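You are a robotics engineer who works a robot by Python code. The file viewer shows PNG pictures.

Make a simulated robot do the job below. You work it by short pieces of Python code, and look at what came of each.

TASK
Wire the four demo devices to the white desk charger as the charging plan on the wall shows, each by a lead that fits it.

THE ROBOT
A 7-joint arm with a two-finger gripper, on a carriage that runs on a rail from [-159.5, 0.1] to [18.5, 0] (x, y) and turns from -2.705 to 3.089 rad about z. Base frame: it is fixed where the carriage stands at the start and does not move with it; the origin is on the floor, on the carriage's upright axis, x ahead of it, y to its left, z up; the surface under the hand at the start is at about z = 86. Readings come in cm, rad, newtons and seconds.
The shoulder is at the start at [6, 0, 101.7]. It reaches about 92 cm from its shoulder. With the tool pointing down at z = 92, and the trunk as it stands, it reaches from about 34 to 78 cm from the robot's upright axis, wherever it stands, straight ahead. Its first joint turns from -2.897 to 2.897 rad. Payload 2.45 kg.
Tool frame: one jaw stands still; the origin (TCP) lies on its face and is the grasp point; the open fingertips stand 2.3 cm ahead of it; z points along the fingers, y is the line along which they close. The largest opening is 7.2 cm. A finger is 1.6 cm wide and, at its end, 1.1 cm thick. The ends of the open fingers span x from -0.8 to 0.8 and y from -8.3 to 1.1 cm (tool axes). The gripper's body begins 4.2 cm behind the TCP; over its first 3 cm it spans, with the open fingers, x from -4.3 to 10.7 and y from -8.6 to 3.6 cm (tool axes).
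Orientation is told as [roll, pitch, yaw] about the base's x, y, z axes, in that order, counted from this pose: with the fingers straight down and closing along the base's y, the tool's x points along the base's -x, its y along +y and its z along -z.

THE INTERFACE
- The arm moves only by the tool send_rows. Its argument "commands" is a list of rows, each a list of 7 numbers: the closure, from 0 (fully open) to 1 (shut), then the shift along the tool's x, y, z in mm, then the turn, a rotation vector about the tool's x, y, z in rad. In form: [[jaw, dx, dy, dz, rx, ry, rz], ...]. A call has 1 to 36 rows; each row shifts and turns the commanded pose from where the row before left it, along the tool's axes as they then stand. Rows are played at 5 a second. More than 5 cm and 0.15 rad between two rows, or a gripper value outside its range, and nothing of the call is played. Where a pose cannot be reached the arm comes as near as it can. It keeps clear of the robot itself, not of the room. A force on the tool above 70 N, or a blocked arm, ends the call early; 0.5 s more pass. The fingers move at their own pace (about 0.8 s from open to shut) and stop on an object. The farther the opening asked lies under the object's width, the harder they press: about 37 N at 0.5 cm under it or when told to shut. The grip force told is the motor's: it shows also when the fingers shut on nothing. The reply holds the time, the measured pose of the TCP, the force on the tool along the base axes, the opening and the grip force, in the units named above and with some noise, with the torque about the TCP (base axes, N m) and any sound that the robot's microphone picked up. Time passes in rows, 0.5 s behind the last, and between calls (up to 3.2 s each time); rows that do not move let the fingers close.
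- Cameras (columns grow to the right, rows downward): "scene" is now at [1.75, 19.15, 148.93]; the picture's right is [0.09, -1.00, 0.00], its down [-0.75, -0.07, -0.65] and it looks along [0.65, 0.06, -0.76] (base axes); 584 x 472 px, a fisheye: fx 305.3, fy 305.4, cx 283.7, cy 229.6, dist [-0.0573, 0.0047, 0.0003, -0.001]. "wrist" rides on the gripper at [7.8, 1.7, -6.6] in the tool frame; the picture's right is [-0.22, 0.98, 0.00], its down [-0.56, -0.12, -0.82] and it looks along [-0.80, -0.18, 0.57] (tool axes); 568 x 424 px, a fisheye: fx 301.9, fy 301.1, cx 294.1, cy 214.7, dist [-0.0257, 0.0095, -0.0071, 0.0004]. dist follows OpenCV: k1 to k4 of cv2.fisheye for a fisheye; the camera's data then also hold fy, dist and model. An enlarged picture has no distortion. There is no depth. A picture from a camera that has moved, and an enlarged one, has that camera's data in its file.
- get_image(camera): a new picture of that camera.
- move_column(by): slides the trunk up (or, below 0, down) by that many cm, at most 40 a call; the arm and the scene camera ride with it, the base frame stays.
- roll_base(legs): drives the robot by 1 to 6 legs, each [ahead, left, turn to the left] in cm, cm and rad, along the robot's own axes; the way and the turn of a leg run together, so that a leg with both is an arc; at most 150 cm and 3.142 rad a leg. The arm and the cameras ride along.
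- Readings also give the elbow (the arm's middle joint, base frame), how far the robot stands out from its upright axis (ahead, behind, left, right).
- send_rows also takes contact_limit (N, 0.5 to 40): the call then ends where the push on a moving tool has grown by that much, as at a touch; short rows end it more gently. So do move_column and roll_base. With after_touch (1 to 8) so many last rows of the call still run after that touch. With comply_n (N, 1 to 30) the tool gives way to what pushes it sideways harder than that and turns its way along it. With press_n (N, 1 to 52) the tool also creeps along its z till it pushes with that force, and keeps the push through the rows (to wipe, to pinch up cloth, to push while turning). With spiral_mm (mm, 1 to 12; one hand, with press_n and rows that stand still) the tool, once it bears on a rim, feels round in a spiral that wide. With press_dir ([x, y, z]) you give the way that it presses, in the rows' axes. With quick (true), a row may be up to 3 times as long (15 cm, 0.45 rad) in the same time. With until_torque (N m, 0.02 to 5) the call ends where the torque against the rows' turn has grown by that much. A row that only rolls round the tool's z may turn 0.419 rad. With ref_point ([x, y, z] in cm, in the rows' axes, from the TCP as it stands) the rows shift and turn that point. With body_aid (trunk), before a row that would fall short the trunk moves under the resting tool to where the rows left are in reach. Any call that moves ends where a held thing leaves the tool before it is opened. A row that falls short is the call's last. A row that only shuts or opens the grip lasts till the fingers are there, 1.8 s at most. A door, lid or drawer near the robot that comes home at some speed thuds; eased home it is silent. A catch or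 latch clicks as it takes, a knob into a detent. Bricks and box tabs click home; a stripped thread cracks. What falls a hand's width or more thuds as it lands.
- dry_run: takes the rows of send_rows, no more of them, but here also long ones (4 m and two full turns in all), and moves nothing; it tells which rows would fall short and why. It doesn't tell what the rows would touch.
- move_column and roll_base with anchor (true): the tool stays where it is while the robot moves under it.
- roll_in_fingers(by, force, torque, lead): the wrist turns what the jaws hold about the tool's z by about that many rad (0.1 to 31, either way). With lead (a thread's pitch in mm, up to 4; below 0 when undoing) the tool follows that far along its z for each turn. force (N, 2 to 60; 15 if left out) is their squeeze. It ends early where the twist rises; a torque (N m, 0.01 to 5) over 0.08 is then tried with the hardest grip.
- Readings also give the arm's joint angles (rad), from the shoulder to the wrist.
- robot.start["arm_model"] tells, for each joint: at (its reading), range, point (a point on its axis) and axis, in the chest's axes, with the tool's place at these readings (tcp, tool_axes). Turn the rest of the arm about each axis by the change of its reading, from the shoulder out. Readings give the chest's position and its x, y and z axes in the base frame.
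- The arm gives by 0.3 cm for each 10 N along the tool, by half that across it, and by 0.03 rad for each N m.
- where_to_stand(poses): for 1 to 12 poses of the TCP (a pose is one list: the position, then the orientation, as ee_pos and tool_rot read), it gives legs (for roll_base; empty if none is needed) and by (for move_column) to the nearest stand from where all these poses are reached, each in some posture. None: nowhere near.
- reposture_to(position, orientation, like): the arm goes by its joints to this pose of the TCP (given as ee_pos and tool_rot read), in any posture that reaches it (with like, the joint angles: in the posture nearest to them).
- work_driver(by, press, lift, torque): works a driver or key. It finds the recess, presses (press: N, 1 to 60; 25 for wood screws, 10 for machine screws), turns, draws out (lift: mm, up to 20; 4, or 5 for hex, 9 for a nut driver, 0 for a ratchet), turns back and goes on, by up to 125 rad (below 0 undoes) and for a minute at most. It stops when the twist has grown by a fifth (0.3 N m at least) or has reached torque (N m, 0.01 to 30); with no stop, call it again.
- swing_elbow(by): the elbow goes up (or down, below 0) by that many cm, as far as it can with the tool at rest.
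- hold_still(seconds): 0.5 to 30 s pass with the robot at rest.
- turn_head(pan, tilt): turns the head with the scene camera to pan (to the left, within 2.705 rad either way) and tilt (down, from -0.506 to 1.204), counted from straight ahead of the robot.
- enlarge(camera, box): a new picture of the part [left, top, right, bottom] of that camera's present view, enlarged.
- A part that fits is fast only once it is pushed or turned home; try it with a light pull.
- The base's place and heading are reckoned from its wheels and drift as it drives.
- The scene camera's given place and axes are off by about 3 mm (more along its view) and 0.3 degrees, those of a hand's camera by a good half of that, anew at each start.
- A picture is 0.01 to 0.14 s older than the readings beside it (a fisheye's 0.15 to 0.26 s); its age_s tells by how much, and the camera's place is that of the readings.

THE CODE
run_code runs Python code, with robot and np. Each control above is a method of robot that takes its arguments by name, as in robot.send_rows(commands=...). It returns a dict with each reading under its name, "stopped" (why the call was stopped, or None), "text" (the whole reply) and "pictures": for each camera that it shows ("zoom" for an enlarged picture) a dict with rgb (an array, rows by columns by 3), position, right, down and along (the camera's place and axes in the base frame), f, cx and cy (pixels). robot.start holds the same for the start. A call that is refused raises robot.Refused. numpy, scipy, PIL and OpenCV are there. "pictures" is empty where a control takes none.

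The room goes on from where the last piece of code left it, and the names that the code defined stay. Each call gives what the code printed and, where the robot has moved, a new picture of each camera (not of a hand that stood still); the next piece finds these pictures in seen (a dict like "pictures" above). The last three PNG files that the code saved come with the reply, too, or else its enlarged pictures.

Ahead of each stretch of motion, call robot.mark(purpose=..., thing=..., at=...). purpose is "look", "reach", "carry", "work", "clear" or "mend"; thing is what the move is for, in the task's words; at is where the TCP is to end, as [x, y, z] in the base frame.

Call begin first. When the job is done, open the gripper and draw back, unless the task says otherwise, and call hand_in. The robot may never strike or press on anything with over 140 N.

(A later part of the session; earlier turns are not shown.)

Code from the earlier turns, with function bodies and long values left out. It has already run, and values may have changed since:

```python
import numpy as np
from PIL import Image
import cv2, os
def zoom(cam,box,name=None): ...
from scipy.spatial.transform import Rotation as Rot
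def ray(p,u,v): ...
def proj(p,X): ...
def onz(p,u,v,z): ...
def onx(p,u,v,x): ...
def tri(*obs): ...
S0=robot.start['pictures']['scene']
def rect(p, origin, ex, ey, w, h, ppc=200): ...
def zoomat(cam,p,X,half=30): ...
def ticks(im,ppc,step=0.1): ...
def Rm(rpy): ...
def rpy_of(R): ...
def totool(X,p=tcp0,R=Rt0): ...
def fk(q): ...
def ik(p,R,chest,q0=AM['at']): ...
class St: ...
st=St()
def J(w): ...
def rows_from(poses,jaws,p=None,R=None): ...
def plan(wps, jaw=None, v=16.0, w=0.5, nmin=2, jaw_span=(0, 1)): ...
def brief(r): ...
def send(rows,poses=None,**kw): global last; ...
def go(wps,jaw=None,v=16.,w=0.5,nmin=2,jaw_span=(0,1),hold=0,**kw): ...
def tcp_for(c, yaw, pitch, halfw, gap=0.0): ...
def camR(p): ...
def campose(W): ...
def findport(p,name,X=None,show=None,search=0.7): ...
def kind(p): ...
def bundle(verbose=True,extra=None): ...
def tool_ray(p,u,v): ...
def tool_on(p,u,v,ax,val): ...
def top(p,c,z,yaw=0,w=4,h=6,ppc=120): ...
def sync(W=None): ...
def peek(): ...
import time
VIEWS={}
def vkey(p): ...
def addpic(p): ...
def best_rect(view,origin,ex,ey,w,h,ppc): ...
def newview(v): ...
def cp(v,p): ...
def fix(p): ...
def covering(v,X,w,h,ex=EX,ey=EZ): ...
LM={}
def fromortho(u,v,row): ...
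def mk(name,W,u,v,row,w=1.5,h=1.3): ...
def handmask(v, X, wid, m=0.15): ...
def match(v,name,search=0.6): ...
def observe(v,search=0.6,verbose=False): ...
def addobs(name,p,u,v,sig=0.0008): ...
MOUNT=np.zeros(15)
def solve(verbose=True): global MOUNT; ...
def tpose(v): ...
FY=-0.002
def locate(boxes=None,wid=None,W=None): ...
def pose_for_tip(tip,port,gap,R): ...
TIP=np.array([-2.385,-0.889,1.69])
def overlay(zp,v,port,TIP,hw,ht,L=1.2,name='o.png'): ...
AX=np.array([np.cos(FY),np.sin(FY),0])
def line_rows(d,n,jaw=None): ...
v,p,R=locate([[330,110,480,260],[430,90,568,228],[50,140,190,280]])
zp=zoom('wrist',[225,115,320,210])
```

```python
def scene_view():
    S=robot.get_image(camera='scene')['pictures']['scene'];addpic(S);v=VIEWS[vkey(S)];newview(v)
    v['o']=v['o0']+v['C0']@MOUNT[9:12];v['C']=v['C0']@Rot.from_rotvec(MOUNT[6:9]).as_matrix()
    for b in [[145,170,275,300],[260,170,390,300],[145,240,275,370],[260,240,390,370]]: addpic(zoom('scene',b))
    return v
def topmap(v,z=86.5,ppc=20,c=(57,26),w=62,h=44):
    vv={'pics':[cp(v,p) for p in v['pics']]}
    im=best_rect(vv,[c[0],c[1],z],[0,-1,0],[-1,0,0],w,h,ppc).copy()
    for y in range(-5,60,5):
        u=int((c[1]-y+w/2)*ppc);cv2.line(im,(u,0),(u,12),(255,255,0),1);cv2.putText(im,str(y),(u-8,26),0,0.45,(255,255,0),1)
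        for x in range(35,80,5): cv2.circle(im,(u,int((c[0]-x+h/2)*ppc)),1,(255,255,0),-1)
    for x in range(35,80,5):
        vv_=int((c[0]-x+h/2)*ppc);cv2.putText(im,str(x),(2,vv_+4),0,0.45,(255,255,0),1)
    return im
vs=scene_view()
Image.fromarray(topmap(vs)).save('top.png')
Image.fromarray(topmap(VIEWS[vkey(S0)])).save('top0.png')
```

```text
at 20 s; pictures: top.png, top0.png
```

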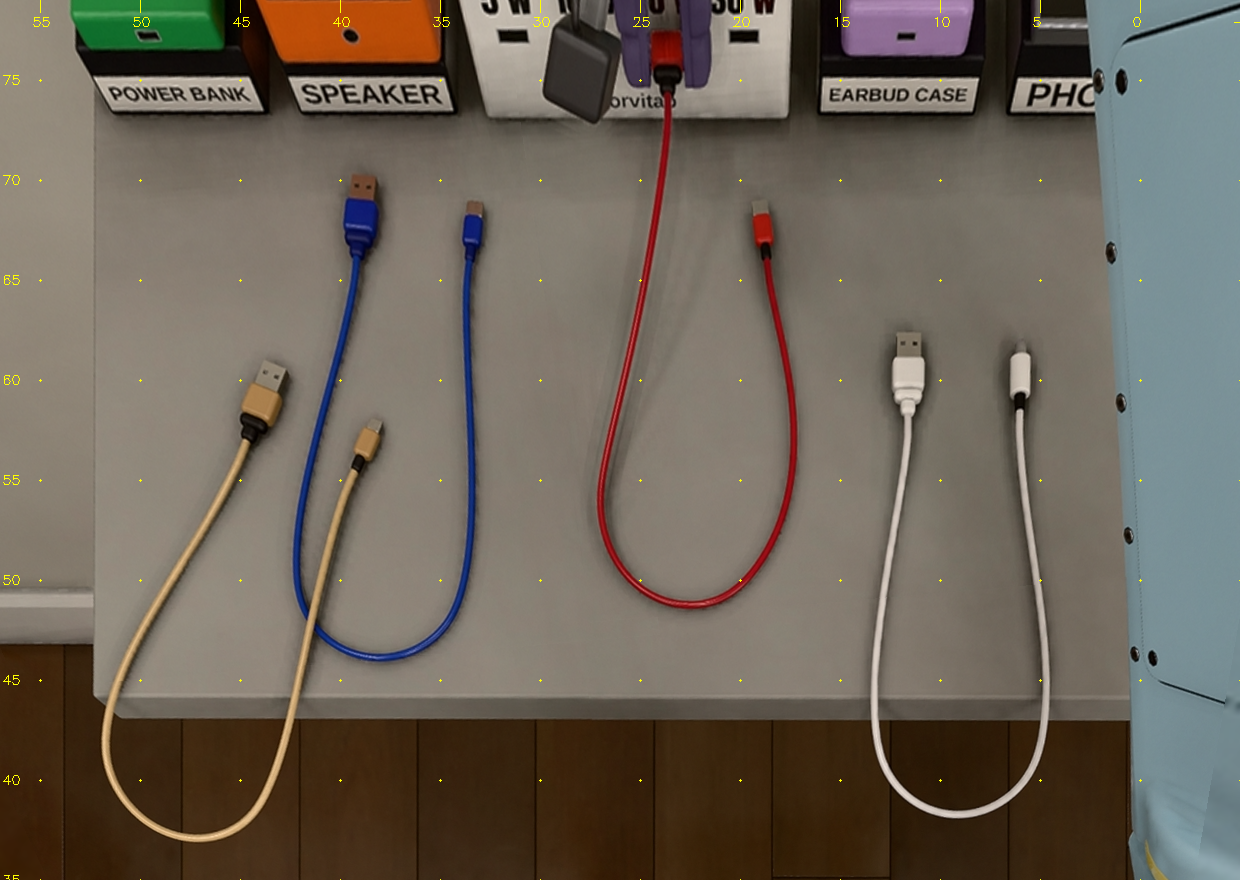

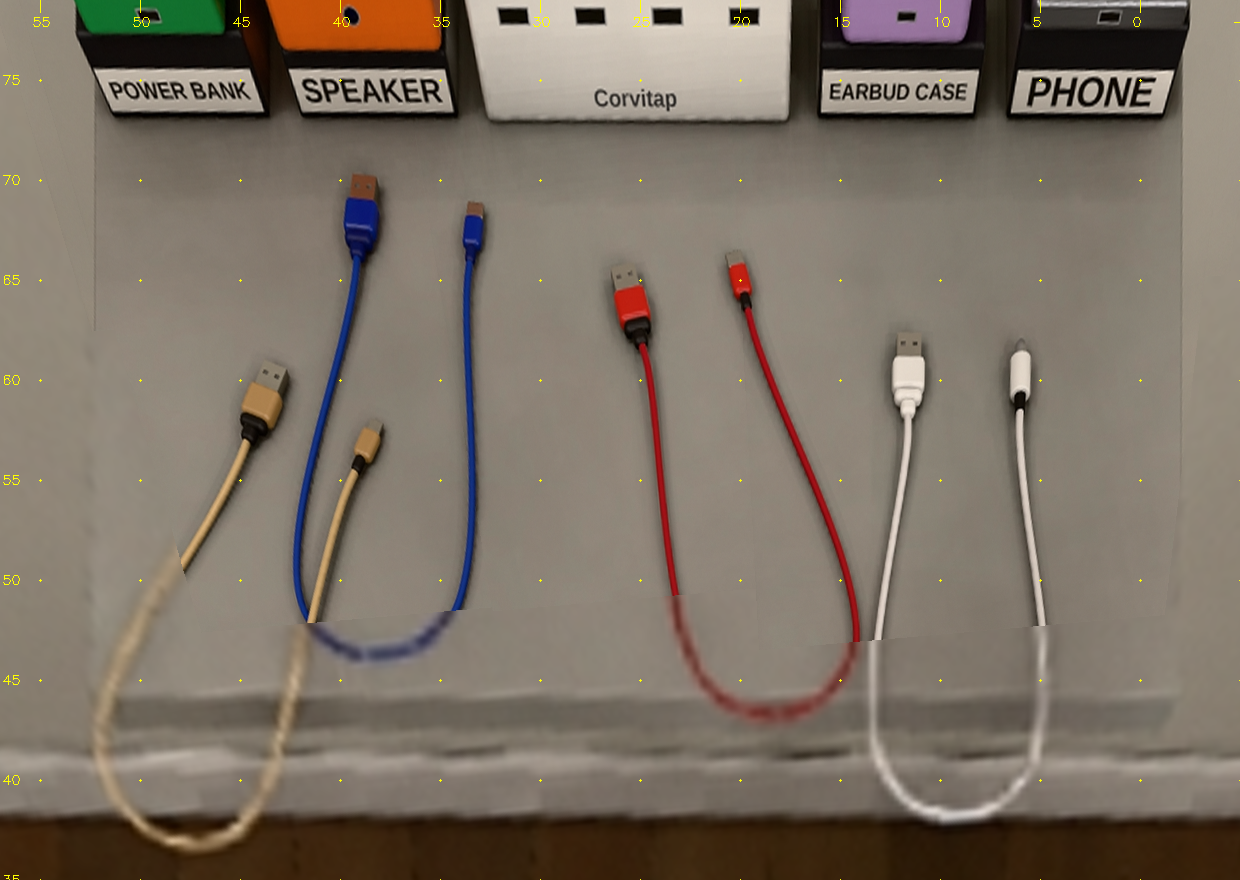

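```python
src='''
import numpy as np, copy, cv2
from scipy.spatial.transform import Rotation as Rot
from scipy.interpolate import splprep, splev, PchipInterpolator
from scipy.linalg import cho_factor, cho_solve
ZS=86.23;N=22;RC=0.17
def px(P): P=np.array(P,float);return np.c_[79-P[:,1]/20,57-P[:,0]/20]
INIT={'red':[(624,265),(642,345),(650,380),(657,440),(665,520),(676,595),(688,650),(710,692),(745,712),(780,715),(820,702),(848,672),(857,635),(848,580),(825,510),(795,430),(765,355),(748,308),(734,252)],
'white':[(908,333),(908,415),(903,480),(890,560),(878,640),(874,710),(882,770),(915,805),(958,815),(1005,803),(1038,765),(1046,700),(1042,630),(1030,550),(1021,470),(1020,410),(1021,342)],
'blue':[(365,176),(358,255),(345,320),(325,400),(305,480),(297,550),(302,605),(330,642),(378,657),(425,646),(458,610),(470,550),(472,470),(468,380),(467,310),(470,260),(476,202)],
'tan':[(277,363),(248,440),(222,495),(180,565),(140,630),(113,695),(106,750),(122,800),(155,828),(200,838),(245,824),(275,775),(295,700),(313,615),(328,545),(345,490),(357,470),(378,420)]}
COL={'red':(220,30,30),'white':(255,255,255),'blue':(30,60,230),'tan':(220,170,100)}
def skew(v):
    S=np.zeros(v.shape[:-1]+(3,3));S[...,0,1]=-v[...,2];S[...,0,2]=v[...,1];S[...,1,0]=v[...,2];S[...,1,2]=-v[...,0];S[...,2,0]=-v[...,1];S[...,2,1]=v[...,0];return S
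def frames(X):
    t=np.diff(X,axis=0);l=np.linalg.norm(t,axis=1);t=t/l[:,None];y=np.cross([0,0,1.],t);y/=np.linalg.norm(y,axis=1)[:,None]
    return np.stack([t,y,np.cross(t,y)],2),l
class Lead:
    def __init__(s,name,rest=1.0):
        P=px(INIT[name]);tck,_=splprep(P[1:-1].T,s=0.03);c=np.array(splev(np.linspace(0,1,400),tck)).T
        d=np.r_[0,np.cumsum(np.linalg.norm(np.diff(c,axis=0),axis=1))];u=np.linspace(0,d[-1],N+1)
        X=np.vstack([P[0],np.c_[np.interp(u,d,c[:,0]),np.interp(u,d,c[:,1])],P[-1]]);z=np.full(len(X),ZS+RC);z[:2]=ZS+.4;z[-2:]=ZS+(.5 if name=='white' else .3)
        Rf,_=frames(np.c_[X,z*0]);s.k0=rest*Rot.from_matrix(Rf[:-1].transpose(0,2,1)@Rf[1:]).as_rotvec()
        if name=='tan': z[2:-2]+=0.5*np.exp(-((X[2:-2,0]-47.5)/6)**2)*(X[2:-2,1]<44)
        s.R,s.l=frames(np.c_[X,z]);s.x0=np.r_[X[0],z[0]];s.name=name;s.hold={};s.L=d[-1]
        s.rad=np.r_[.45,[RC]*N,.5 if name=='white' else .33]
    def nodes(s): return s.x0+np.vstack([np.zeros(3),np.cumsum(s.R[:,:,0]*s.l[:,None],0)])
M=N+2;ND=3+3*M
def segdist(A0,A1,B0,B1):
    d1=A1-A0;d2=B1-B0;r=A0-B0;a=(d1*d1).sum(1);e=(d2*d2).sum(1);f=(d2*r).sum(1);c=(d1*r).sum(1);b=(d1*d2).sum(1)
    s=np.clip((b*f-c*e)/np.maximum(a*e-b*b,1e-6),0,1);t=np.clip((b*s+f)/e,0,1);s=np.clip((b*t-c)/a,0,1)
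    return s,t,A0+s[:,None]*d1-B0-t[:,None]*d2
class Sim:
    def __init__(s,names,EI=600,mu=0.6,mA=40,mC=12,rest=1.0,muc=0.4):
        s.ld={n:Lead(n,rest) for n in names};s.EI=EI;s.mu=mu;s.mA=mA;s.mC=mC;s.muc=muc
        I,Jx=np.triu_indices(M*len(names),1);k=~((I//M==Jx//M)&(Jx-I<4));s.I,s.J=I[k],Jx[k]
    def kin(s,L):
        X=L.nodes();Jn=np.zeros((M+1,3,ND));Jn[:,:,:3]=np.eye(3);S=-skew(L.R[:,:,0]*L.l[:,None])
        Jn[:,:,3:]=(np.tri(M+1,M,-1)[:,None,:,None]*S.transpose(1,0,2)[None]).reshape(M+1,3,3*M)
        return X,Jn
    def step(s,iters=6):
        Ls=list(s.ld.values());n=len(Ls);Xp=[L.nodes() for L in Ls];KF=400.
        A0=np.vstack([X[:-1] for X in Xp]);A1=np.vstack([X[1:] for X in Xp]);rad=np.concatenate([L.rad for L in Ls]);mid=(A0+A1)/2
        k=np.linalg.norm(mid[s.I]-mid[s.J],axis=1)<4.8;I,Jx=s.I[k],s.J[k]
        a,b,dv=segdist(A0[I],A1[I],A0[Jx],A1[Jx]);d=np.linalg.norm(dv,axis=1);k=d<rad[I]+rad[Jx]+.7
        C=list(zip(I[k],Jx[k],a[k],b[k],dv[k]/(d[k,None]+1e-9),dv[k]))
        for it in range(iters):
            H=np.zeros((n*ND,n*ND));g=np.zeros(n*ND);KN=[s.kin(L) for L in Ls]
            for q,(L,(X,Jn)) in enumerate(zip(Ls,KN)):
                h=np.zeros((ND,ND));gg=np.zeros(ND)
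                w=L.l.copy();w[0]=s.mA;w[-1]=s.mC*(2 if L.name=='white' else 1);wn=np.r_[w,0]/2+np.r_[0,w]/2
                r=np.r_[.4,.4,[RC]*(M-3),[.5 if L.name=='white' else .3]*2]
                F=np.zeros((M+1,3));K=np.zeros((M+1,3));F[:,2]=wn
                on=(X[:,0]>44.2)&(X[:,1]>-2.1)&(X[:,1]<52.3)&(Xp[q][:,2]>ZS-1.5)
                pen=np.where(on,np.maximum(ZS+r-X[:,2],0),0);kf=KF*np.maximum(wn/4,1)/4;F[:,2]-=kf*pen;K[:,2]+=kf*(on&(ZS+r-X[:,2]>0))
                Nf=np.where(on,np.maximum(ZS+r-Xp[q][:,2],0),0)*kf;Nf=np.minimum(Nf,3*wn+10)
                dx=X-Xp[q];wf=s.mu*Nf/np.sqrt((dx[:,:2]**2).sum(1)+.004**2);F[:,:2]+=wf[:,None]*dx[:,:2];K[:,:2]+=wf[:,None]
                pw=np.maximum(X[:,0]-73.,0)*np.array([0 if (i<2 and 0 in L.hold) or (i>=M-1 and 1 in L.hold) else 1 for i in range(M+1)]);F[:,0]+=100*pw;K[:,0]+=100*(pw>0)
                dm=np.array([.8,.8,3.]);F+=dm*dx;K+=dm
                for e,(tp,Rh) in L.hold.items():
                    i=0 if e==0 else M;F[i]+=3e3*(X[i]-tp);K[i]+=3e3;j=3 if e==0 else ND-3
                    gg[j:j+3]+=3e4*Rot.from_matrix(L.R[0 if e==0 else -1]@Rh.T).as_rotvec();h[j:j+3,j:j+3]+=3e4*np.eye(3)
                for e,ii,j,mm,hw in((0,0,3,s.mA,.7),(1,-1,ND-3,s.mC,.35)):
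                    if e not in L.hold and not(L.name=='white' and e==1):
                        t=L.R[ii][:,0];ro=np.arcsin(np.clip(L.R[ii][2,1],-1,1))*np.sign(L.R[ii][2,2]);kk=mm*hw/np.sqrt(ro**2+.03**2);gg[j:j+3]+=kk*ro*t;h[j:j+3,j:j+3]+=kk*np.outer(t,t)
                Jf=Jn.reshape(-1,ND);gg+=Jf.T@F.ravel();h+=Jf.T@(K.ravel()[:,None]*Jf)
                ph=Rot.from_matrix(L.R[:-1].transpose(0,2,1)@L.R[1:]).as_rotvec();kb=s.EI/L.l[1]*np.array([.77,1,1]);Sk=skew(ph)
                Jr=(np.eye(3)-Sk/2+Sk@Sk/12)@L.R[:-1].transpose(0,2,1);mo=np.einsum('nij,ni->nj',Jr,kb*(ph-L.k0));hh=np.einsum('nij,i,nik->njk',Jr,kb,Jr)
                for i in range(M-1):
                    a_=3+3*i;gg[a_:a_+3]-=mo[i];gg[a_+3:a_+6]+=mo[i];h[a_:a_+3,a_:a_+3]+=hh[i];h[a_+3:a_+6,a_+3:a_+6]+=hh[i];h[a_:a_+3,a_+3:a_+6]-=hh[i];h[a_+3:a_+6,a_:a_+3]-=hh[i]
                h[3:,3:]+=25*np.eye(ND-3)
                H[q*ND:(q+1)*ND,q*ND:(q+1)*ND]=h;g[q*ND:(q+1)*ND]=gg
            rowsJ=[];rowsW=[];rowsF=[]
            for i,j,a,b,nn,d0 in C:
                (Xa,Ja),(Xb,Jb)=KN[i//M],KN[j//M];ia,ib=i%M,j%M
                dv=(1-a)*Xa[ia]+a*Xa[ia+1]-(1-b)*Xb[ib]-b*Xb[ib+1];pen=rad[i]+rad[j]-dv@nn
                if pen<=0: continue
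                Jc=np.zeros((3,n*ND));Jc[:,i//M*ND:(i//M+1)*ND]+=(1-a)*Ja[ia]+a*Ja[ia+1];Jc[:,j//M*ND:(j//M+1)*ND]-=(1-b)*Jb[ib]+b*Jb[ib+1]
                rowsJ.append(nn@Jc);rowsW.append(KF);rowsF.append(-KF*pen)
                Pt=np.eye(3)-np.outer(nn,nn);dt=Pt@(dv-d0);wf=s.muc*min(KF*max(rad[i]+rad[j]-d0@nn,0),60)/np.sqrt(dt@dt+.01**2)
                rowsJ+=list(Pt@Jc);rowsW+=[wf]*3;rowsF+=list(wf*dt)
            if rowsJ: Jc=np.array(rowsJ);H+=Jc.T@(np.array(rowsW)[:,None]*Jc);g+=Jc.T@np.array(rowsF)
            d=-cho_solve(cho_factor(H,check_finite=False),g,check_finite=False)
            for q,L in enumerate(Ls):
                dq=d[q*ND:(q+1)*ND];mx=np.abs(KN[q][1].reshape(-1,ND)@dq).max();dq=dq*min(1,.4/(mx+1e-9))*(1 if it<3 else .7)
                L.x0=L.x0+dq[:3];L.R=Rot.from_rotvec(dq[3:].reshape(-1,3)).as_matrix()@L.R
    def settle(s,n=15):
        for _ in range(n): s.step(4)
    def plug(s,name,e):
        L=s.ld[name];X=L.nodes();t=(X[0]-X[1]) if e==0 else (X[-1]-X[-2]);R=L.R[0 if e==0 else -1]
        return (X[0] if e==0 else X[-1]),np.arctan2(t[1],t[0]),np.arctan2(R[2,1],R[2,2])
    def carry(s,name,e,wps,ds=.3):
        L=s.ld[name];p,yw,ro=s.plug(name,e);yw=np.arctan2(np.sin(yw),np.cos(yw));W=np.array([[*p,yw]]+[list(w) for w in wps])
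        d=np.r_[0,np.cumsum(np.linalg.norm(np.diff(W[:,:3],axis=0),axis=1)+5*np.abs(np.diff(W[:,3])))];f=PchipInterpolator(d,W)
        for u in np.linspace(0,d[-1],int(d[-1]/ds)+2)[1:]:
            w=f(u);L.hold[e]=(w[:3],Rot.from_euler('ZX',[w[3]+(np.pi if e==0 else 0),np.pi*(abs(ro)>np.pi/2)]).as_matrix());s.step(5)
        s.settle(12)
    def draw(s,im=None,ppc=20,title=''):
        if im is None:
            im=np.full((44*ppc,62*ppc,3),60,np.uint8);cv2.rectangle(im,(int(4.7*ppc),6*ppc),(int(59.1*ppc),int(34.8*ppc)),(120,120,115),-1)
        sg=[]
        for L in s.ld.values():
            X=L.nodes()
            for i in range(M): sg.append(((X[i,2]+X[i+1,2])/2,X[i],X[i+1],L.rad[i],COL[L.name]))
        for z,a,b,r,c in sorted(sg,key=lambda t:t[0]):
            pa=(int((57-a[1])*ppc),int((79-a[0])*ppc));pb=(int((57-b[1])*ppc),int((79-b[0])*ppc));k=float(np.clip(.7+(z-ZS)*.12,.5,1.2))
            cv2.line(im,pa,pb,tuple(int(min(255,x*k)) for x in c),max(1,int(r*ppc*(2 if r<.2 else 3))),cv2.LINE_AA)
        cv2.putText(im,title,(5,18),0,.55,(255,255,0),1);return im
'''
open('rod.py','w').write(src)
import importlib,sys
sys.path.insert(0,os.getcwd());import rod;importlib.reload(rod)
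t0=time.time();ims=[]
for rest,EI,mC,mu in [(1,600,12,.6),(0,600,12,.6),(1,1500,12,.6),(0,1500,12,.6),(0.5,1000,12,.6),(1,1000,6,.6)]:
    s=rod.Sim(['red'],EI=EI,rest=rest,mC=mC,mu=mu);s.settle(10)
    s.carry('red',0,[(67,25.3,89.6,.17),(72.5,23.33,90.67,0),(74.25,23.33,90.67,0)])
    X=s.ld['red'].nodes();print(rest,EI,s.plug('red',1),s.ld['red'].L,(X[:12,2]-86.4).round(1))
    ims.append(s.draw(cv2.resize(topmap(vs),None,fx=1,fy=1),title=str((rest,EI)))[:,450:950][:750])
print(time.time()-t0,os.cpu_count())
Image.fromarray(np.vstack([np.hstack(ims[:3]),np.hstack(ims[3:])])).save('sim.png')
```

```text
1 600 (array([66.73 , 20.705, 86.498]), np.float64(0.4699572693455229), np.float64(0.0026354165606784154)) 45.02436684291667 [ 4.3  4.2  3.8  3.3  2.6  2.   1.4  0.9  0.4  0.1 -0.  -0. ]
0 600 (array([65.953, 20.086, 86.498]), np.float64(0.6821491231139313), np.float64(0.003982482490927858)) 45.02436684291667 [ 4.3  4.2  3.8  3.2  2.5  1.9  1.2  0.7  0.4  0.1 -0.  -0. ]
1 1500 (array([68.052, 20.212, 86.499]), np.float64(0.3785384655651849), np.float64(0.006967769220572743)) 45.02436684291667 [4.2 4.2 3.9 3.5 3.  2.5 1.9 1.4 0.9 0.5 0.2 0. ]
0 1500 (array([66.133, 18.398, 86.499]), np.float64(0.7148005698173123), np.float64(0.03477375322395627)) 45.02436684291667 [4.3 4.2 4.  3.5 3.1 2.5 2.  1.5 1.  0.7 0.4 0.1]
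0.5 1000 (array([66.403, 19.928, 86.499]), np.float64(0.6119077865212887), np.float64(0.007811043473337261)) 45.02436684291667 [ 4.3  4.2  3.9  3.4  2.8  2.2  1.7  1.2  0.7  0.4  0.1 -0. ]
1 1000 (array([68.025, 20.147, 86.506]), np.float64(0.38081273822266837), np.float64(0.005308891886852457)) 45.02436684291667 [ 4.3  4.2  3.9  3.4  2.9  2.3  1.7  1.2  0.7  0.3  0.1 -0. ]
15.746690034866333 2
at 20 s; pictures: sim.png
```

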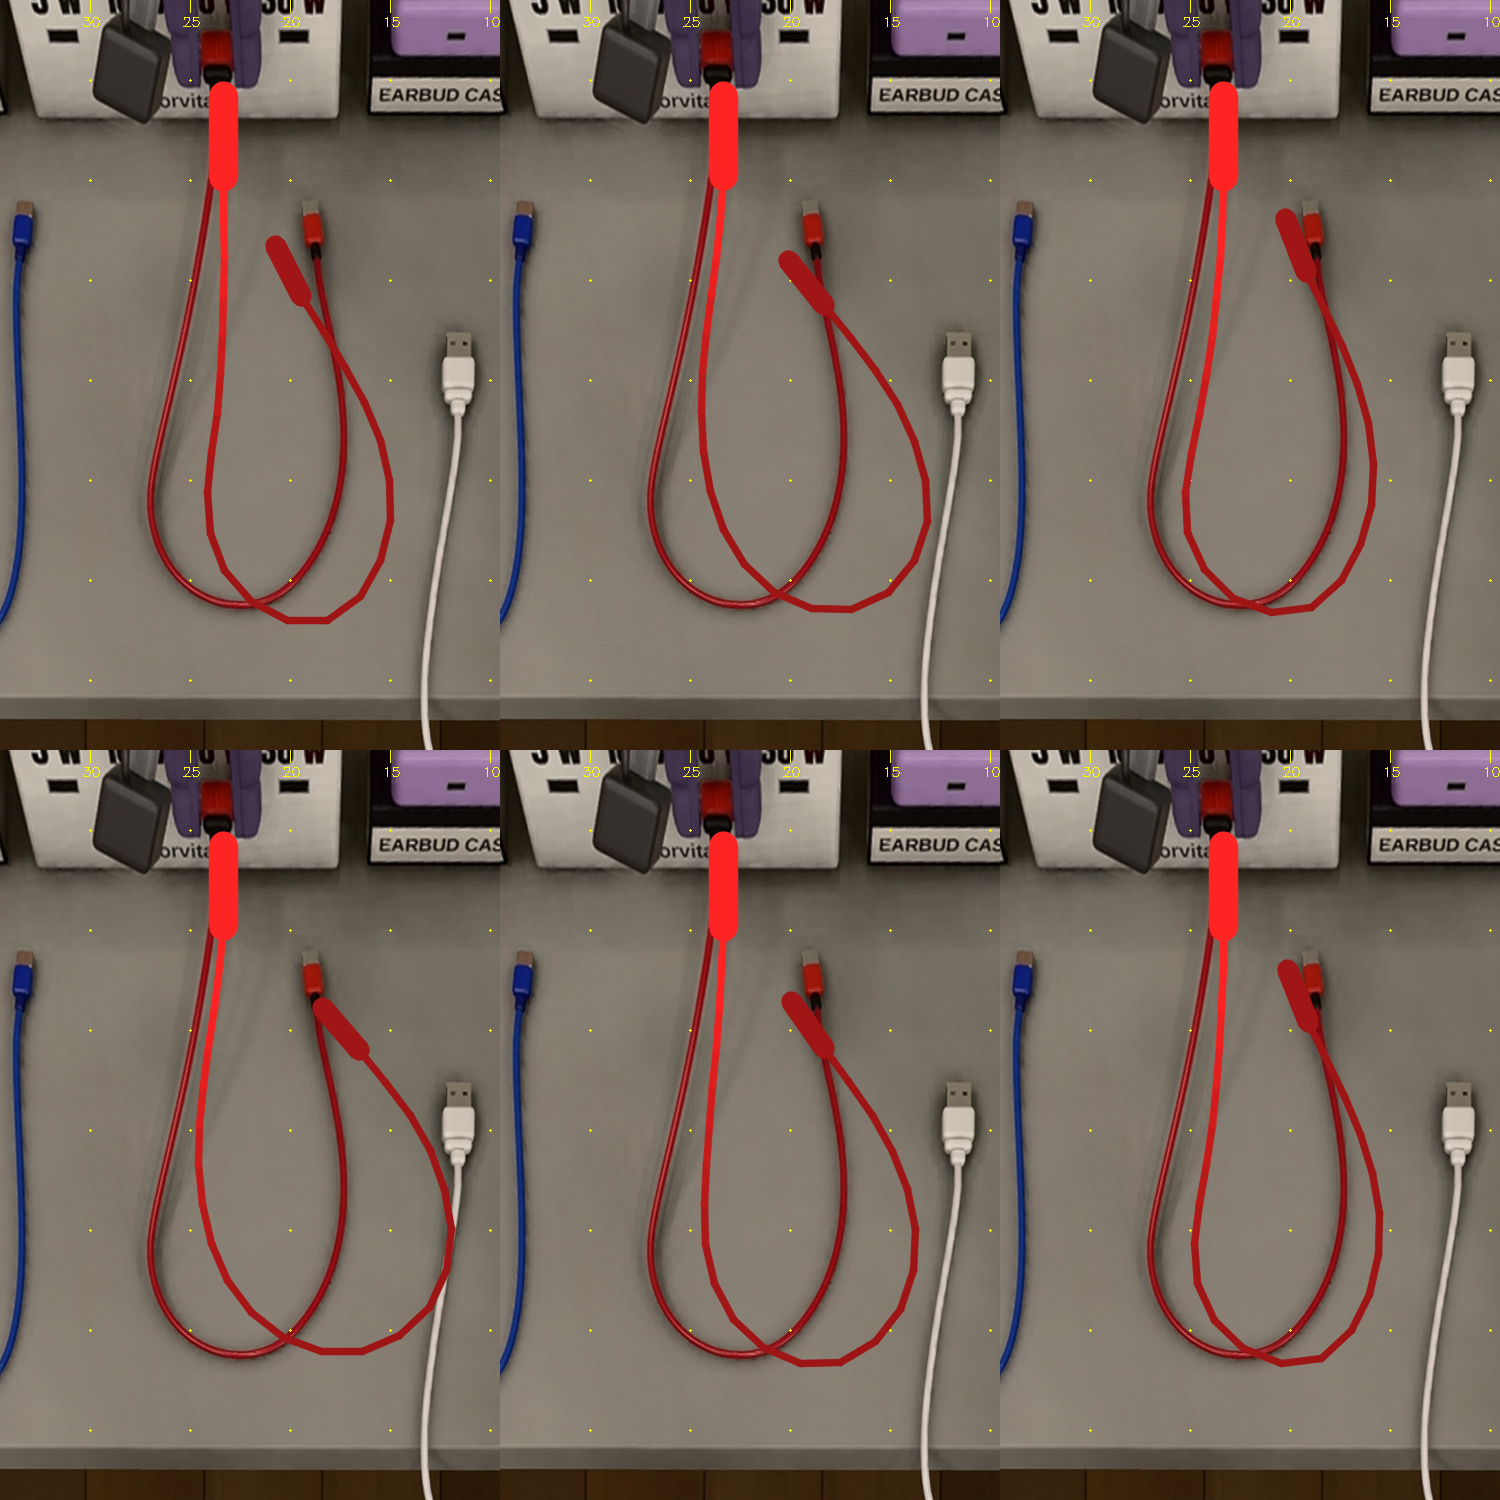

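```python
TM=topmap(vs);ims=[]
for rest,EI,mC,mu in [(1,1500,12,.25),(1,3000,12,.25),(1,3000,12,.5),(1,1000,12,.1),(1,1500,6,.2),(1,5000,20,.3)]:
    s=rod.Sim(['red'],EI=EI,rest=rest,mC=mC,mu=mu);s.settle(10)
    s.carry('red',0,[(67,25.3,89.6,.17),(72.5,23.33,90.67,0),(74.25,23.33,90.67,0)]);s.settle(60)
    X=s.ld['red'].nodes();print(rest,EI,s.plug('red',1),(X[:12,2]-86.4).round(1))
    ims.append(s.draw(TM.copy())[:,450:950][:750])
Image.fromarray(np.vstack([np.hstack(ims[:3]),np.hstack(ims[3:])])).save('sim.png')
# height of the real red cable from two cameras
def redline(q,rows):
    im=q['rgb'].astype(int);m=(im[...,0]-im[...,1]>45)&(im[...,0]-im[...,2]>45);return m
Wn=cp(v,v['pics'][0]);Sn=[cp(vs,p) for p in vs['pics']]
m=redline(Wn,None)
for row in (125,100,70,40,10):
    us=np.where(m[row,215:280])[0]+215
    if len(us)==0: continue
    o,d=ray(Wn,us.mean(),row);best=[]
    for z in np.arange(86.4,91,0.05):
        X=o+d*(z-o[2])/d[2];uv=proj(Sn[2],X)[0].round().astype(int)
        if 0<=uv[0]<584 and 0<=uv[1]<584 and redline(Sn[2],None)[uv[1],uv[0]]: best.append(X)
    print(row,best[0] if best else None,best[-1] if best else None)
```

```text
1 1500 (array([71.746, 17.824, 86.499]), np.float64(-0.027186053514550865), np.float64(0.005764532566582089)) [ 4.3  4.2  3.9  3.5  3.   2.4  1.8  1.3  0.8  0.4  0.1 -0. ]
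1 3000 (array([72.628, 17.593, 86.497]), np.float64(-0.07160562572813259), np.float64(0.01914017454339601)) [4.2 4.2 4.  3.6 3.2 2.7 2.2 1.7 1.2 0.7 0.3 0.1]
1 3000 (array([71.698, 18.098, 86.497]), np.float64(-0.03303305660230131), np.float64(0.02021360187496017)) [4.2 4.2 4.  3.6 3.2 2.7 2.2 1.7 1.2 0.8 0.4 0.1]
1 1000 (array([72.474, 17.167, 86.499]), np.float64(-0.07692194905229476), np.float64(0.0032716242347091253)) [ 4.3  4.2  3.9  3.4  2.8  2.1  1.5  1.   0.5  0.2 -0.  -0.1]
1 1500 (array([72.303, 16.619, 86.505]), np.float64(-0.1084639201564559), np.float64(0.0071756076174064945)) [ 4.3  4.2  3.9  3.5  3.   2.4  1.8  1.3  0.8  0.4  0.1 -0. ]
1 5000 (array([72.728, 18.055, 86.493]), np.float64(-0.05287133553989445), np.float64(0.04738769328247456)) [4.2 4.2 4.  3.7 3.3 2.9 2.4 2.  1.5 1.1 0.7 0.3]
125 [70.368 23.153 90.3  ] [69.89  23.362 90.95 ]
100 [69.257 23.175 90.25 ] [68.835 23.396 90.95 ]
70 [68.058 23.33  90.25 ] [67.733 23.539 90.95 ]
40 [67.081 23.486 90.   ] [66.79  23.718 90.85 ]
10 [66.123 23.644 89.75 ] [65.918 23.868 90.65 ]
at 20 s; pictures: sim.png
```

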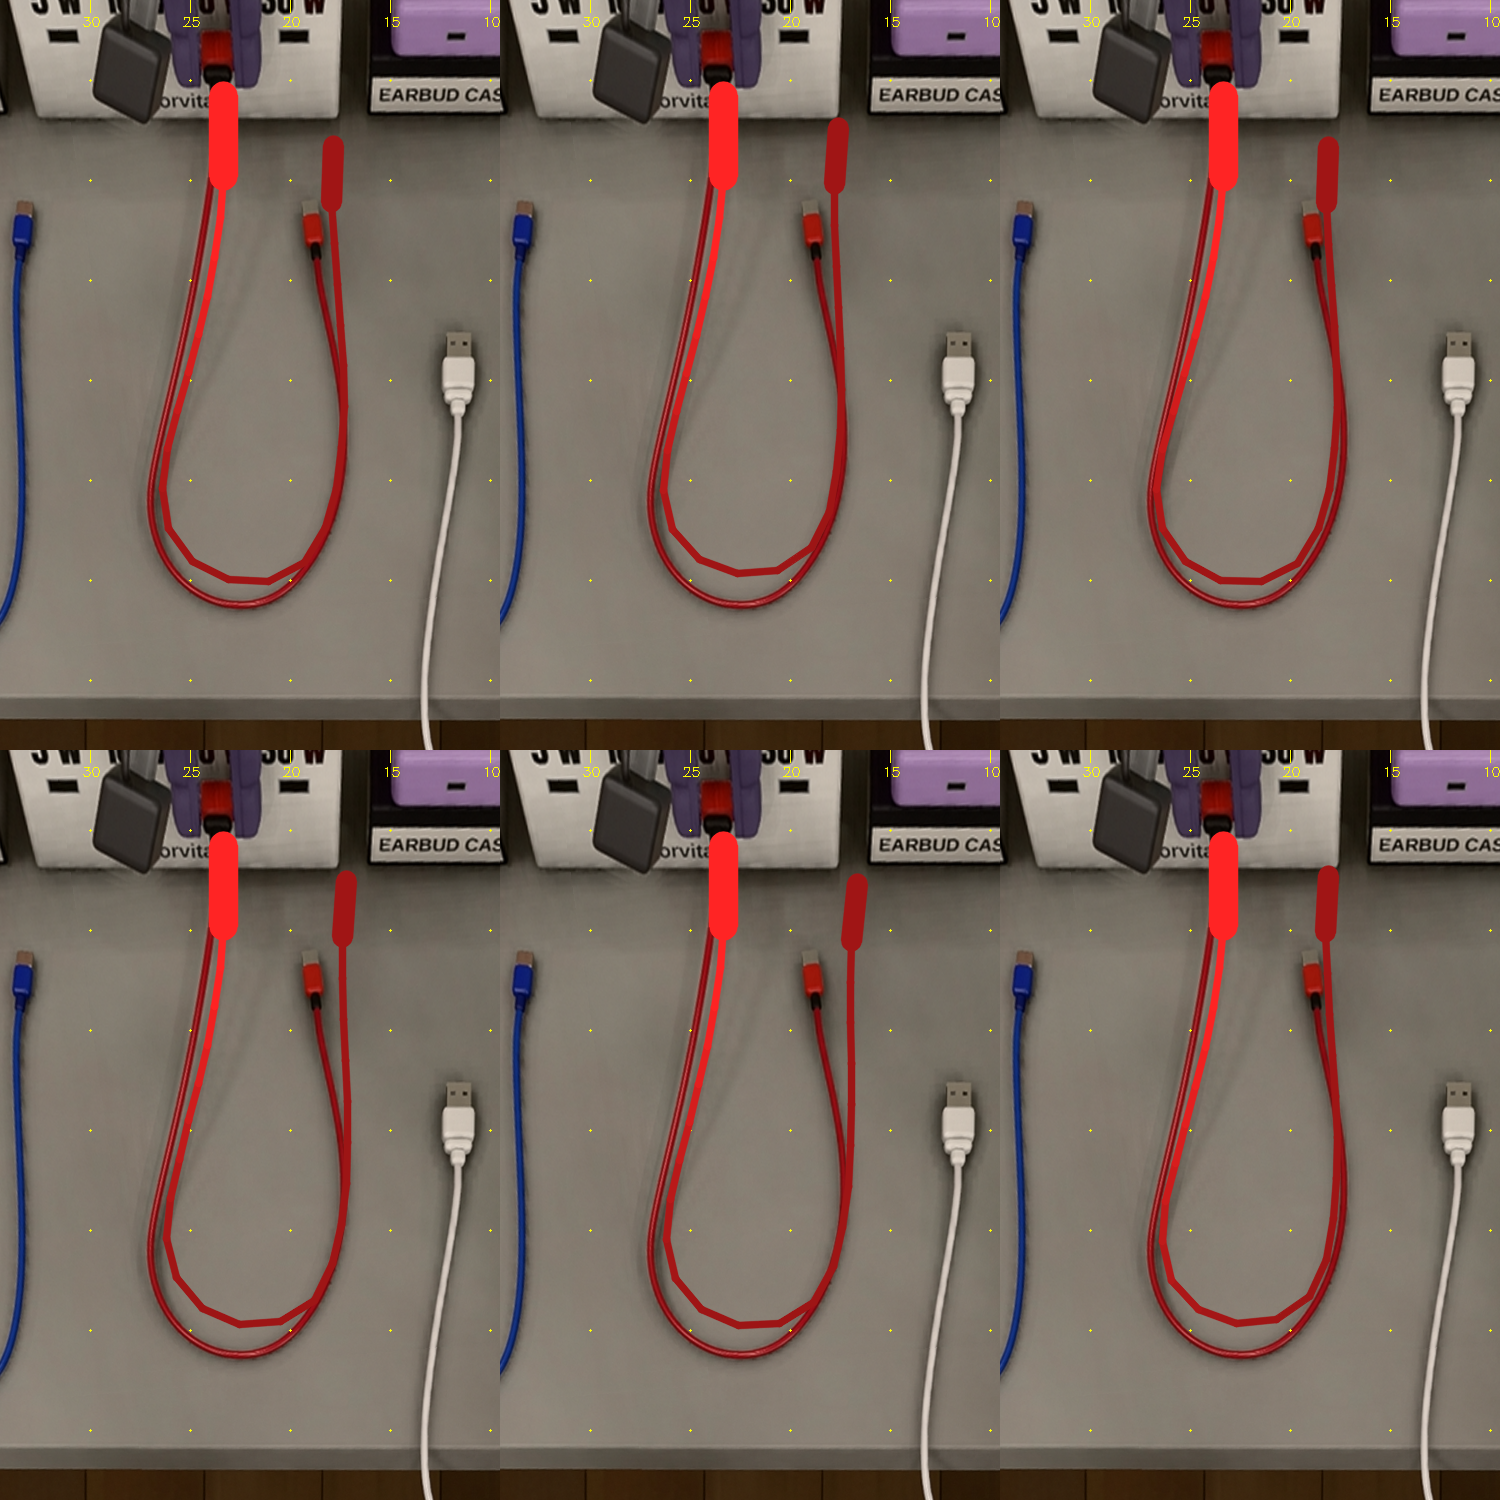

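```python
wv=[x for x in VIEWS.values() if not x['sc']][-4:]
for x,(u,vv),t in zip(wv,[(197,54),(186,33),(177,62),(173,71)],[12.4,15.7,18.4,20.4]): print(t,onz(cp(x,x['pics'][0]),u,vv,86.6))
import copy
DEST={('red',0):'20',('red',1):'ph',('white',0):'10',('white',1):'sp',('blue',0):'30',('blue',1):'pb',('tan',0):'5',('tan',1):'eb'}
def simmove(s,name,e,h=6,back=5):
    p,yw,ro=s.plug(name,e);P=LM[DEST[name,e]];dy=P[1]-p[1];xb=min(p[0],P[0]-back+1.5)
    s.carry(name,e,[(xb,p[1]+.1*dy,86.6+h*.8,yw*.8),((xb+P[0]-back+2)/2,p[1]+.7*dy,86.6+h,yw*.3),(P[0]-1,P[1],P[2],0),(P[0]+(1.18 if e==0 else .7),P[1],P[2],0)],ds=.4)
def runorder(s,order,**kw):
    ims=[];s=copy.deepcopy(s)
    for name,e in order:
        p,yw,ro=s.plug(name,e);print(name,e,'pick',p.round(1),round(yw,2),round(ro,2))
        simmove(s,name,e,**kw);ims.append(cv2.resize(s.draw(title=f'{name}{e}')[80:],None,fx=.4,fy=.4,interpolation=cv2.INTER_AREA))
        cv2.putText(ims[-1],f'{name}{e}',(3,14),0,.5,(255,255,0),1)
    return s,ims
def sheet(ims,n=3):
    ims=list(ims)
    while len(ims)%n: ims.append(ims[0]*0)
    return np.vstack([np.hstack(ims[i:i+n]) for i in range(0,len(ims),n)])
t0=time.time()
s0=rod.Sim(['red','white','blue','tan'],EI=2000,mu=.55);s0.settle(15)
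s0.carry('red',0,[(67,25.3,89.6,.17),(72.5,23.33,90.67,0),(74.25,23.33,90.67,0)]);print(s0.plug('red',1))
s1,im1=runorder(s0,[('red',1)],h=7)
s2,im2=runorder(s1,[('white',0),('white',1)],h=7)
print(time.time()-t0)
Image.fromarray(sheet(im1+im2)).save('sim.png')
```

```text
Traceback (most recent call last):
  File "code33", line 2, in <module>
    wv=[x for x in VIEWS.values() if not x['sc']][-4:]
                                         ~^^^^^^
KeyError: 'sc'
at 20 s; pictures: none, as the robot has not moved
```

```python
for k,x in VIEWS.items(): print(np.array(k),'sc' in x,len(x['pics']),len(x['obs']))
def addpic(p):
    for k,x in VIEWS.items():
        if np.allclose(k,vkey(p),atol=2e-4): x['pics'].append(p);return
    VIEWS[vkey(p)]={'pics':[p],'obs':{}};newview(VIEWS[vkey(p)])
```

```text
[ 39.74   20.01  125.6     0.8    -0.178  -0.573] True 7 33
[ 54.76   19.89  125.71    0.8    -0.18   -0.573] True 3 20
[54.86  26.07  99.25   0.82   0.022 -0.572] True 9 23
[54.87  26.37  94.86   0.82   0.015 -0.572] True 4 18
[54.87  26.15  94.87   0.821  0.013 -0.571] True 10 19
[  1.75   19.15  148.93    0.652   0.058  -0.756] True 7 34
[ 16.63   19.15  148.93    0.652   0.057  -0.756] True 2 23
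[ 16.68   19.14  148.93    0.652   0.057  -0.756] True 3 17
[62.44  26.11  99.06   0.797 -0.185 -0.575] True 6 18
[63.69  25.99  98.89   0.798 -0.18  -0.575] True 5 14
[64.22  26.01  99.01   0.794 -0.184 -0.58 ] True 1 10
[64.22  26.01  99.01   0.794 -0.184 -0.58 ] False 1 0
[64.22  26.01  99.01   0.794 -0.184 -0.579] False 1 0
[64.22  26.01  99.     0.794 -0.184 -0.579] False 1 0
[64.22  26.    99.     0.794 -0.184 -0.579] False 1 0
[64.16  25.91  98.94   0.803 -0.177 -0.569] True 5 15
[ 16.73   19.17  148.93    0.652   0.056  -0.756] True 5 0
at 20 s; pictures: none, as the robot has not moved
```

```python
for k in [k for k,x in VIEWS.items() if 'sc' not in x]: del VIEWS[k]
CUR={}
def addpic(p,v=None):
    if v is not None: v['pics'].append(p);return v
    k=vkey(p)
    if k not in VIEWS: VIEWS[k]={'pics':[p],'obs':{}};newview(VIEWS[k])
    else: VIEWS[k]['pics'].append(p)
    return VIEWS[k]
wv=[x for x in VIEWS.values() if not x['sc']][-4:]
for x,(u,vv),t in zip(wv,[(197,54),(186,33),(177,62),(173,71)],[12.4,15.7,18.4,20.4]): print(t,onz(cp(x,x['pics'][0]),u,vv,86.6))
import copy
DEST={('red',0):'20',('red',1):'ph',('white',0):'10',('white',1):'sp',('blue',0):'30',('blue',1):'pb',('tan',0):'5',('tan',1):'eb'}
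def simmove(s,name,e,h=6,back=5):
    p,yw,ro=s.plug(name,e);P=LM[DEST[name,e]];dy=P[1]-p[1];xb=min(p[0],P[0]-back+1.5)
    s.carry(name,e,[(xb,p[1]+.1*dy,86.6+h*.8,yw*.8),((xb+P[0]-back+2)/2,p[1]+.7*dy,86.6+h,yw*.3),(P[0]-1,P[1],P[2],0),(P[0]+(1.18 if e==0 else .7),P[1],P[2],0)],ds=.4)
def runorder(s,order,**kw):
    ims=[];s=copy.deepcopy(s)
    for name,e in order:
        p,yw,ro=s.plug(name,e);print(name,e,'pick',p.round(1),round(yw,2),round(ro,2))
        simmove(s,name,e,**kw);ims.append(cv2.resize(s.draw(title=f'{name}{e}')[80:],None,fx=.4,fy=.4,interpolation=cv2.INTER_AREA))
        cv2.putText(ims[-1],f'{name}{e}',(3,14),0,.5,(255,255,0),1)
    return s,ims
def sheet(ims,n=3):
    ims=list(ims)
    while len(ims)%n: ims.append(ims[0]*0)
    return np.vstack([np.hstack(ims[i:i+n]) for i in range(0,len(ims),n)])
t0=time.time()
s0=rod.Sim(['red','white','blue','tan'],EI=2000,mu=.55);s0.settle(15)
s0.carry('red',0,[(67,25.3,89.6,.17),(72.5,23.33,90.67,0),(74.25,23.33,90.67,0)]);print(s0.plug('red',1))
s1,im1=runorder(s0,[('red',1)],h=7)
s2,im2=runorder(s1,[('white',0),('white',1)],h=7)
print(time.time()-t0)
Image.fromarray(sheet(im1+im2)).save('sim.png')
```

```text
12.4 [66.448 20.597 86.6  ]
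15.7 [66.621 20.564 86.6  ]
18.4 [68.244 19.569 86.6  ]
20.4 [68.738 19.185 86.6  ]
(array([69.401, 19.5  , 86.499]), np.float64(0.22743409116013577), np.float64(0.01091073526579072))
red 1 pick [69.4 19.5 86.5] 0.23 0.01
white 0 pick [62.4 11.6 86.6] 0.01 -0.01
white 1 pick [62.6  3.2 86.7] -0.82 0.03
19.630504846572876
at 20 s; pictures: sim.png
```

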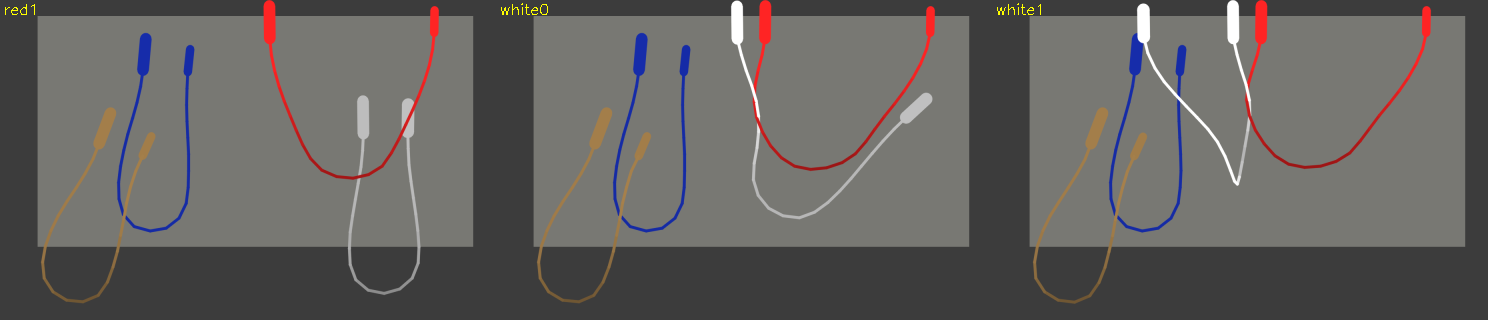

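```python
s0=rod.Sim(['red','white','blue','tan'],EI=2000,mu=.7);s0.settle(15)
s0.carry('red',0,[(67,25.3,89.6,.17),(72.5,23.33,90.67,0),(74.25,23.33,90.67,0)])
s1,im1=runorder(s0,[('red',1),('white',0)],h=7)
ims=[]
for o in ([('tan',0),('tan',1),('blue',1),('blue',0),('white',1)],[('tan',1),('tan',0),('blue',0),('blue',1),('white',1)]):
    s2,im2=runorder(s1,o,h=7);ims+=im2+[im1[-1]];print()
Image.fromarray(sheet(ims)).save('sim.png')
```

```text
red 1 pick [68.5 20.  86.5] 0.33 0.01
white 0 pick [62.4 11.6 86.6] 0.01 -0.01
tan 0 pick [60.9 43.2 86.6] -0.36 -0.01
tan 1 pick [69.9 34.8 86.5] 0.27 0.08
blue 1 pick [69.  33.1 86.5] -0.1 -0.0
blue 0 pick [70.2 38.1 86.6] -0.44 0.0
white 1 pick [62.6  2.6 86.7] -0.91 0.01

tan 1 pick [58.  38.1 86.5] -0.42 0.06
tan 0 pick [61.1 44.7 86.6] 1.19 0.0
blue 0 pick [70.2 38.8 86.6] -0.08 0.0
blue 1 pick [69.1 33.6 86.5] 0.2 2.31
white 1 pick [62.6  2.6 86.7] -0.92 0.02
at 20 s; pictures: sim.png
```

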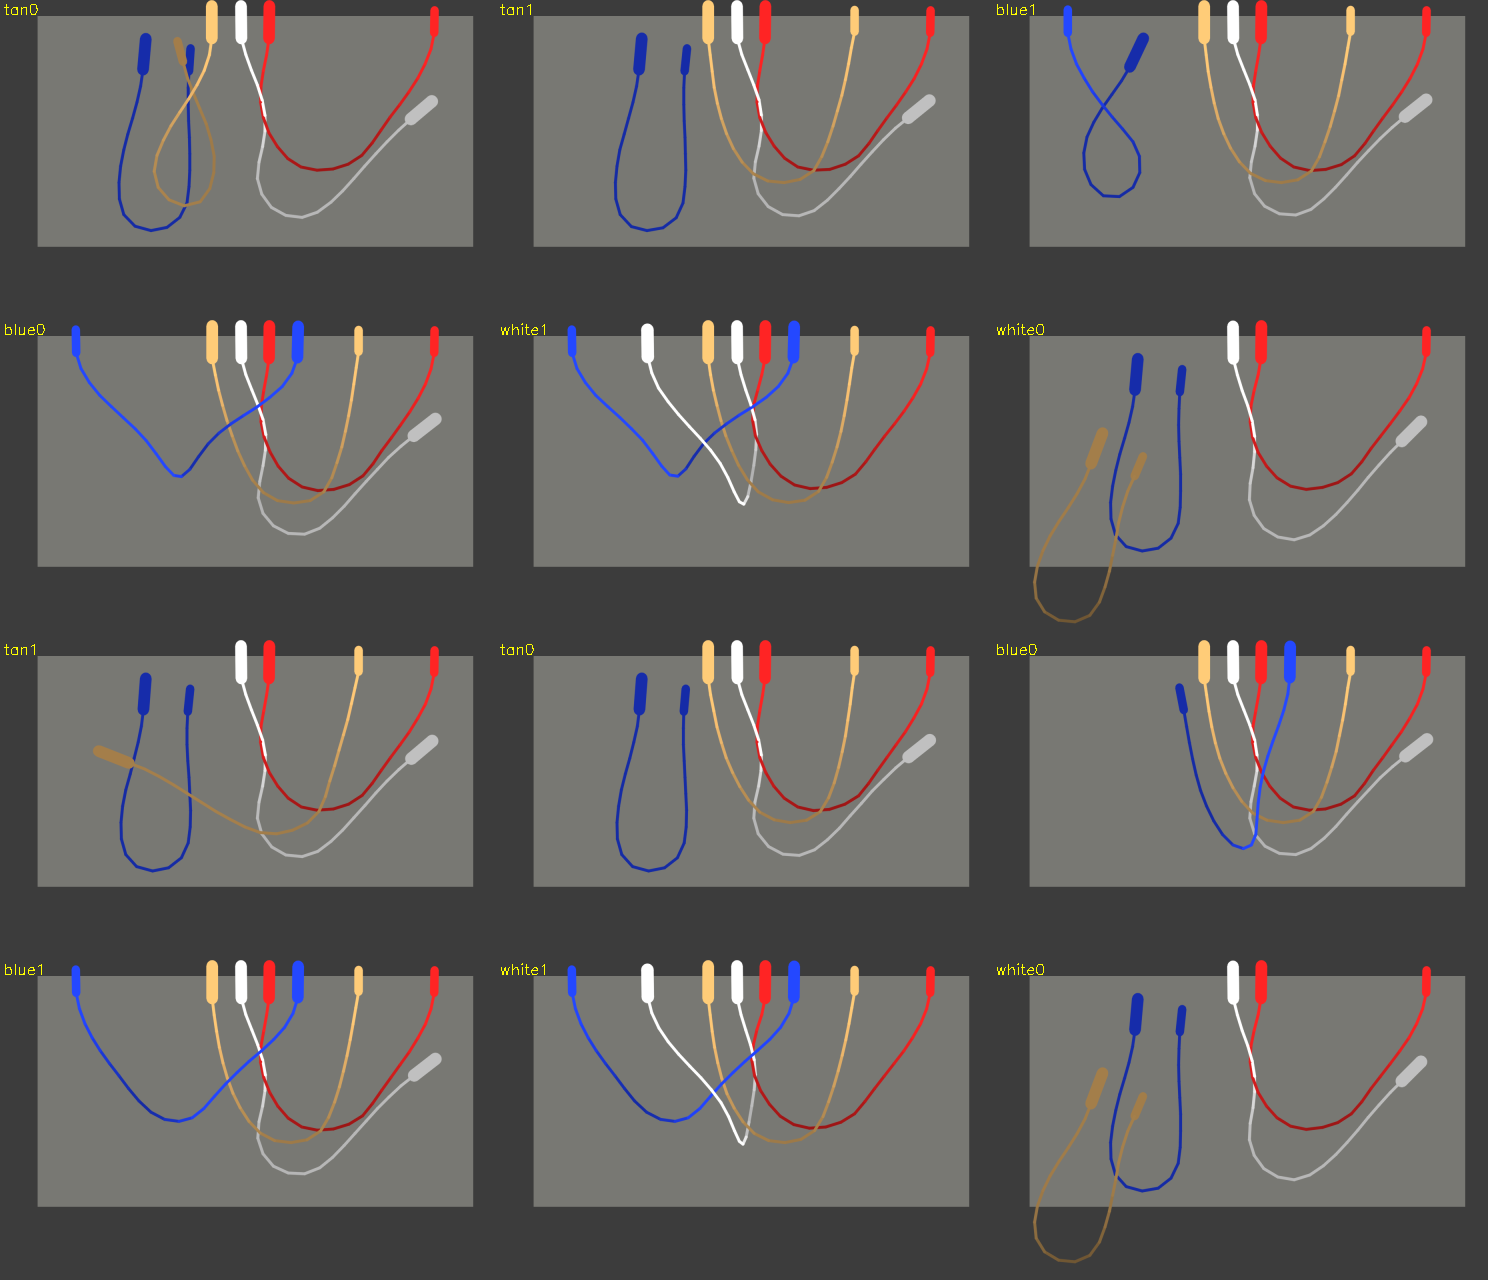

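```python
ims=[]
for o in ([('blue',0),('blue',1),('tan',0),('tan',1),('white',1)],[('blue',1),('blue',0),('tan',1),('tan',0),('white',1)]):
    s2,im2=runorder(s1,o,h=7);ims+=im2+[im1[-1]];print()
Image.fromarray(sheet(ims)).save('sim2.png')
```

```text
blue 0 pick [70.2 38.8 86.6] -0.1 0.0
blue 1 pick [69.5 33.5 86.5] 0.69 0.12
tan 0 pick [61.  43.1 86.6] -0.38 -0.01
tan 1 pick [58.1 25.1 86.5] -1.04 0.01
white 1 pick [62.7  2.6 86.7] -0.91 0.02

blue 1 pick [68.9 33.2 86.5] -0.1 -0.0
blue 0 pick [70.1 38.4 86.6] -0.32 0.0
tan 1 pick [58.7 38.3 86.5] -0.41 0.02
tan 0 pick [60.3 47.5 86.6] 1.05 0.01
white 1 pick [62.7  2.5 86.7] -0.91 0.01
at 20 s; pictures: sim2.png
```

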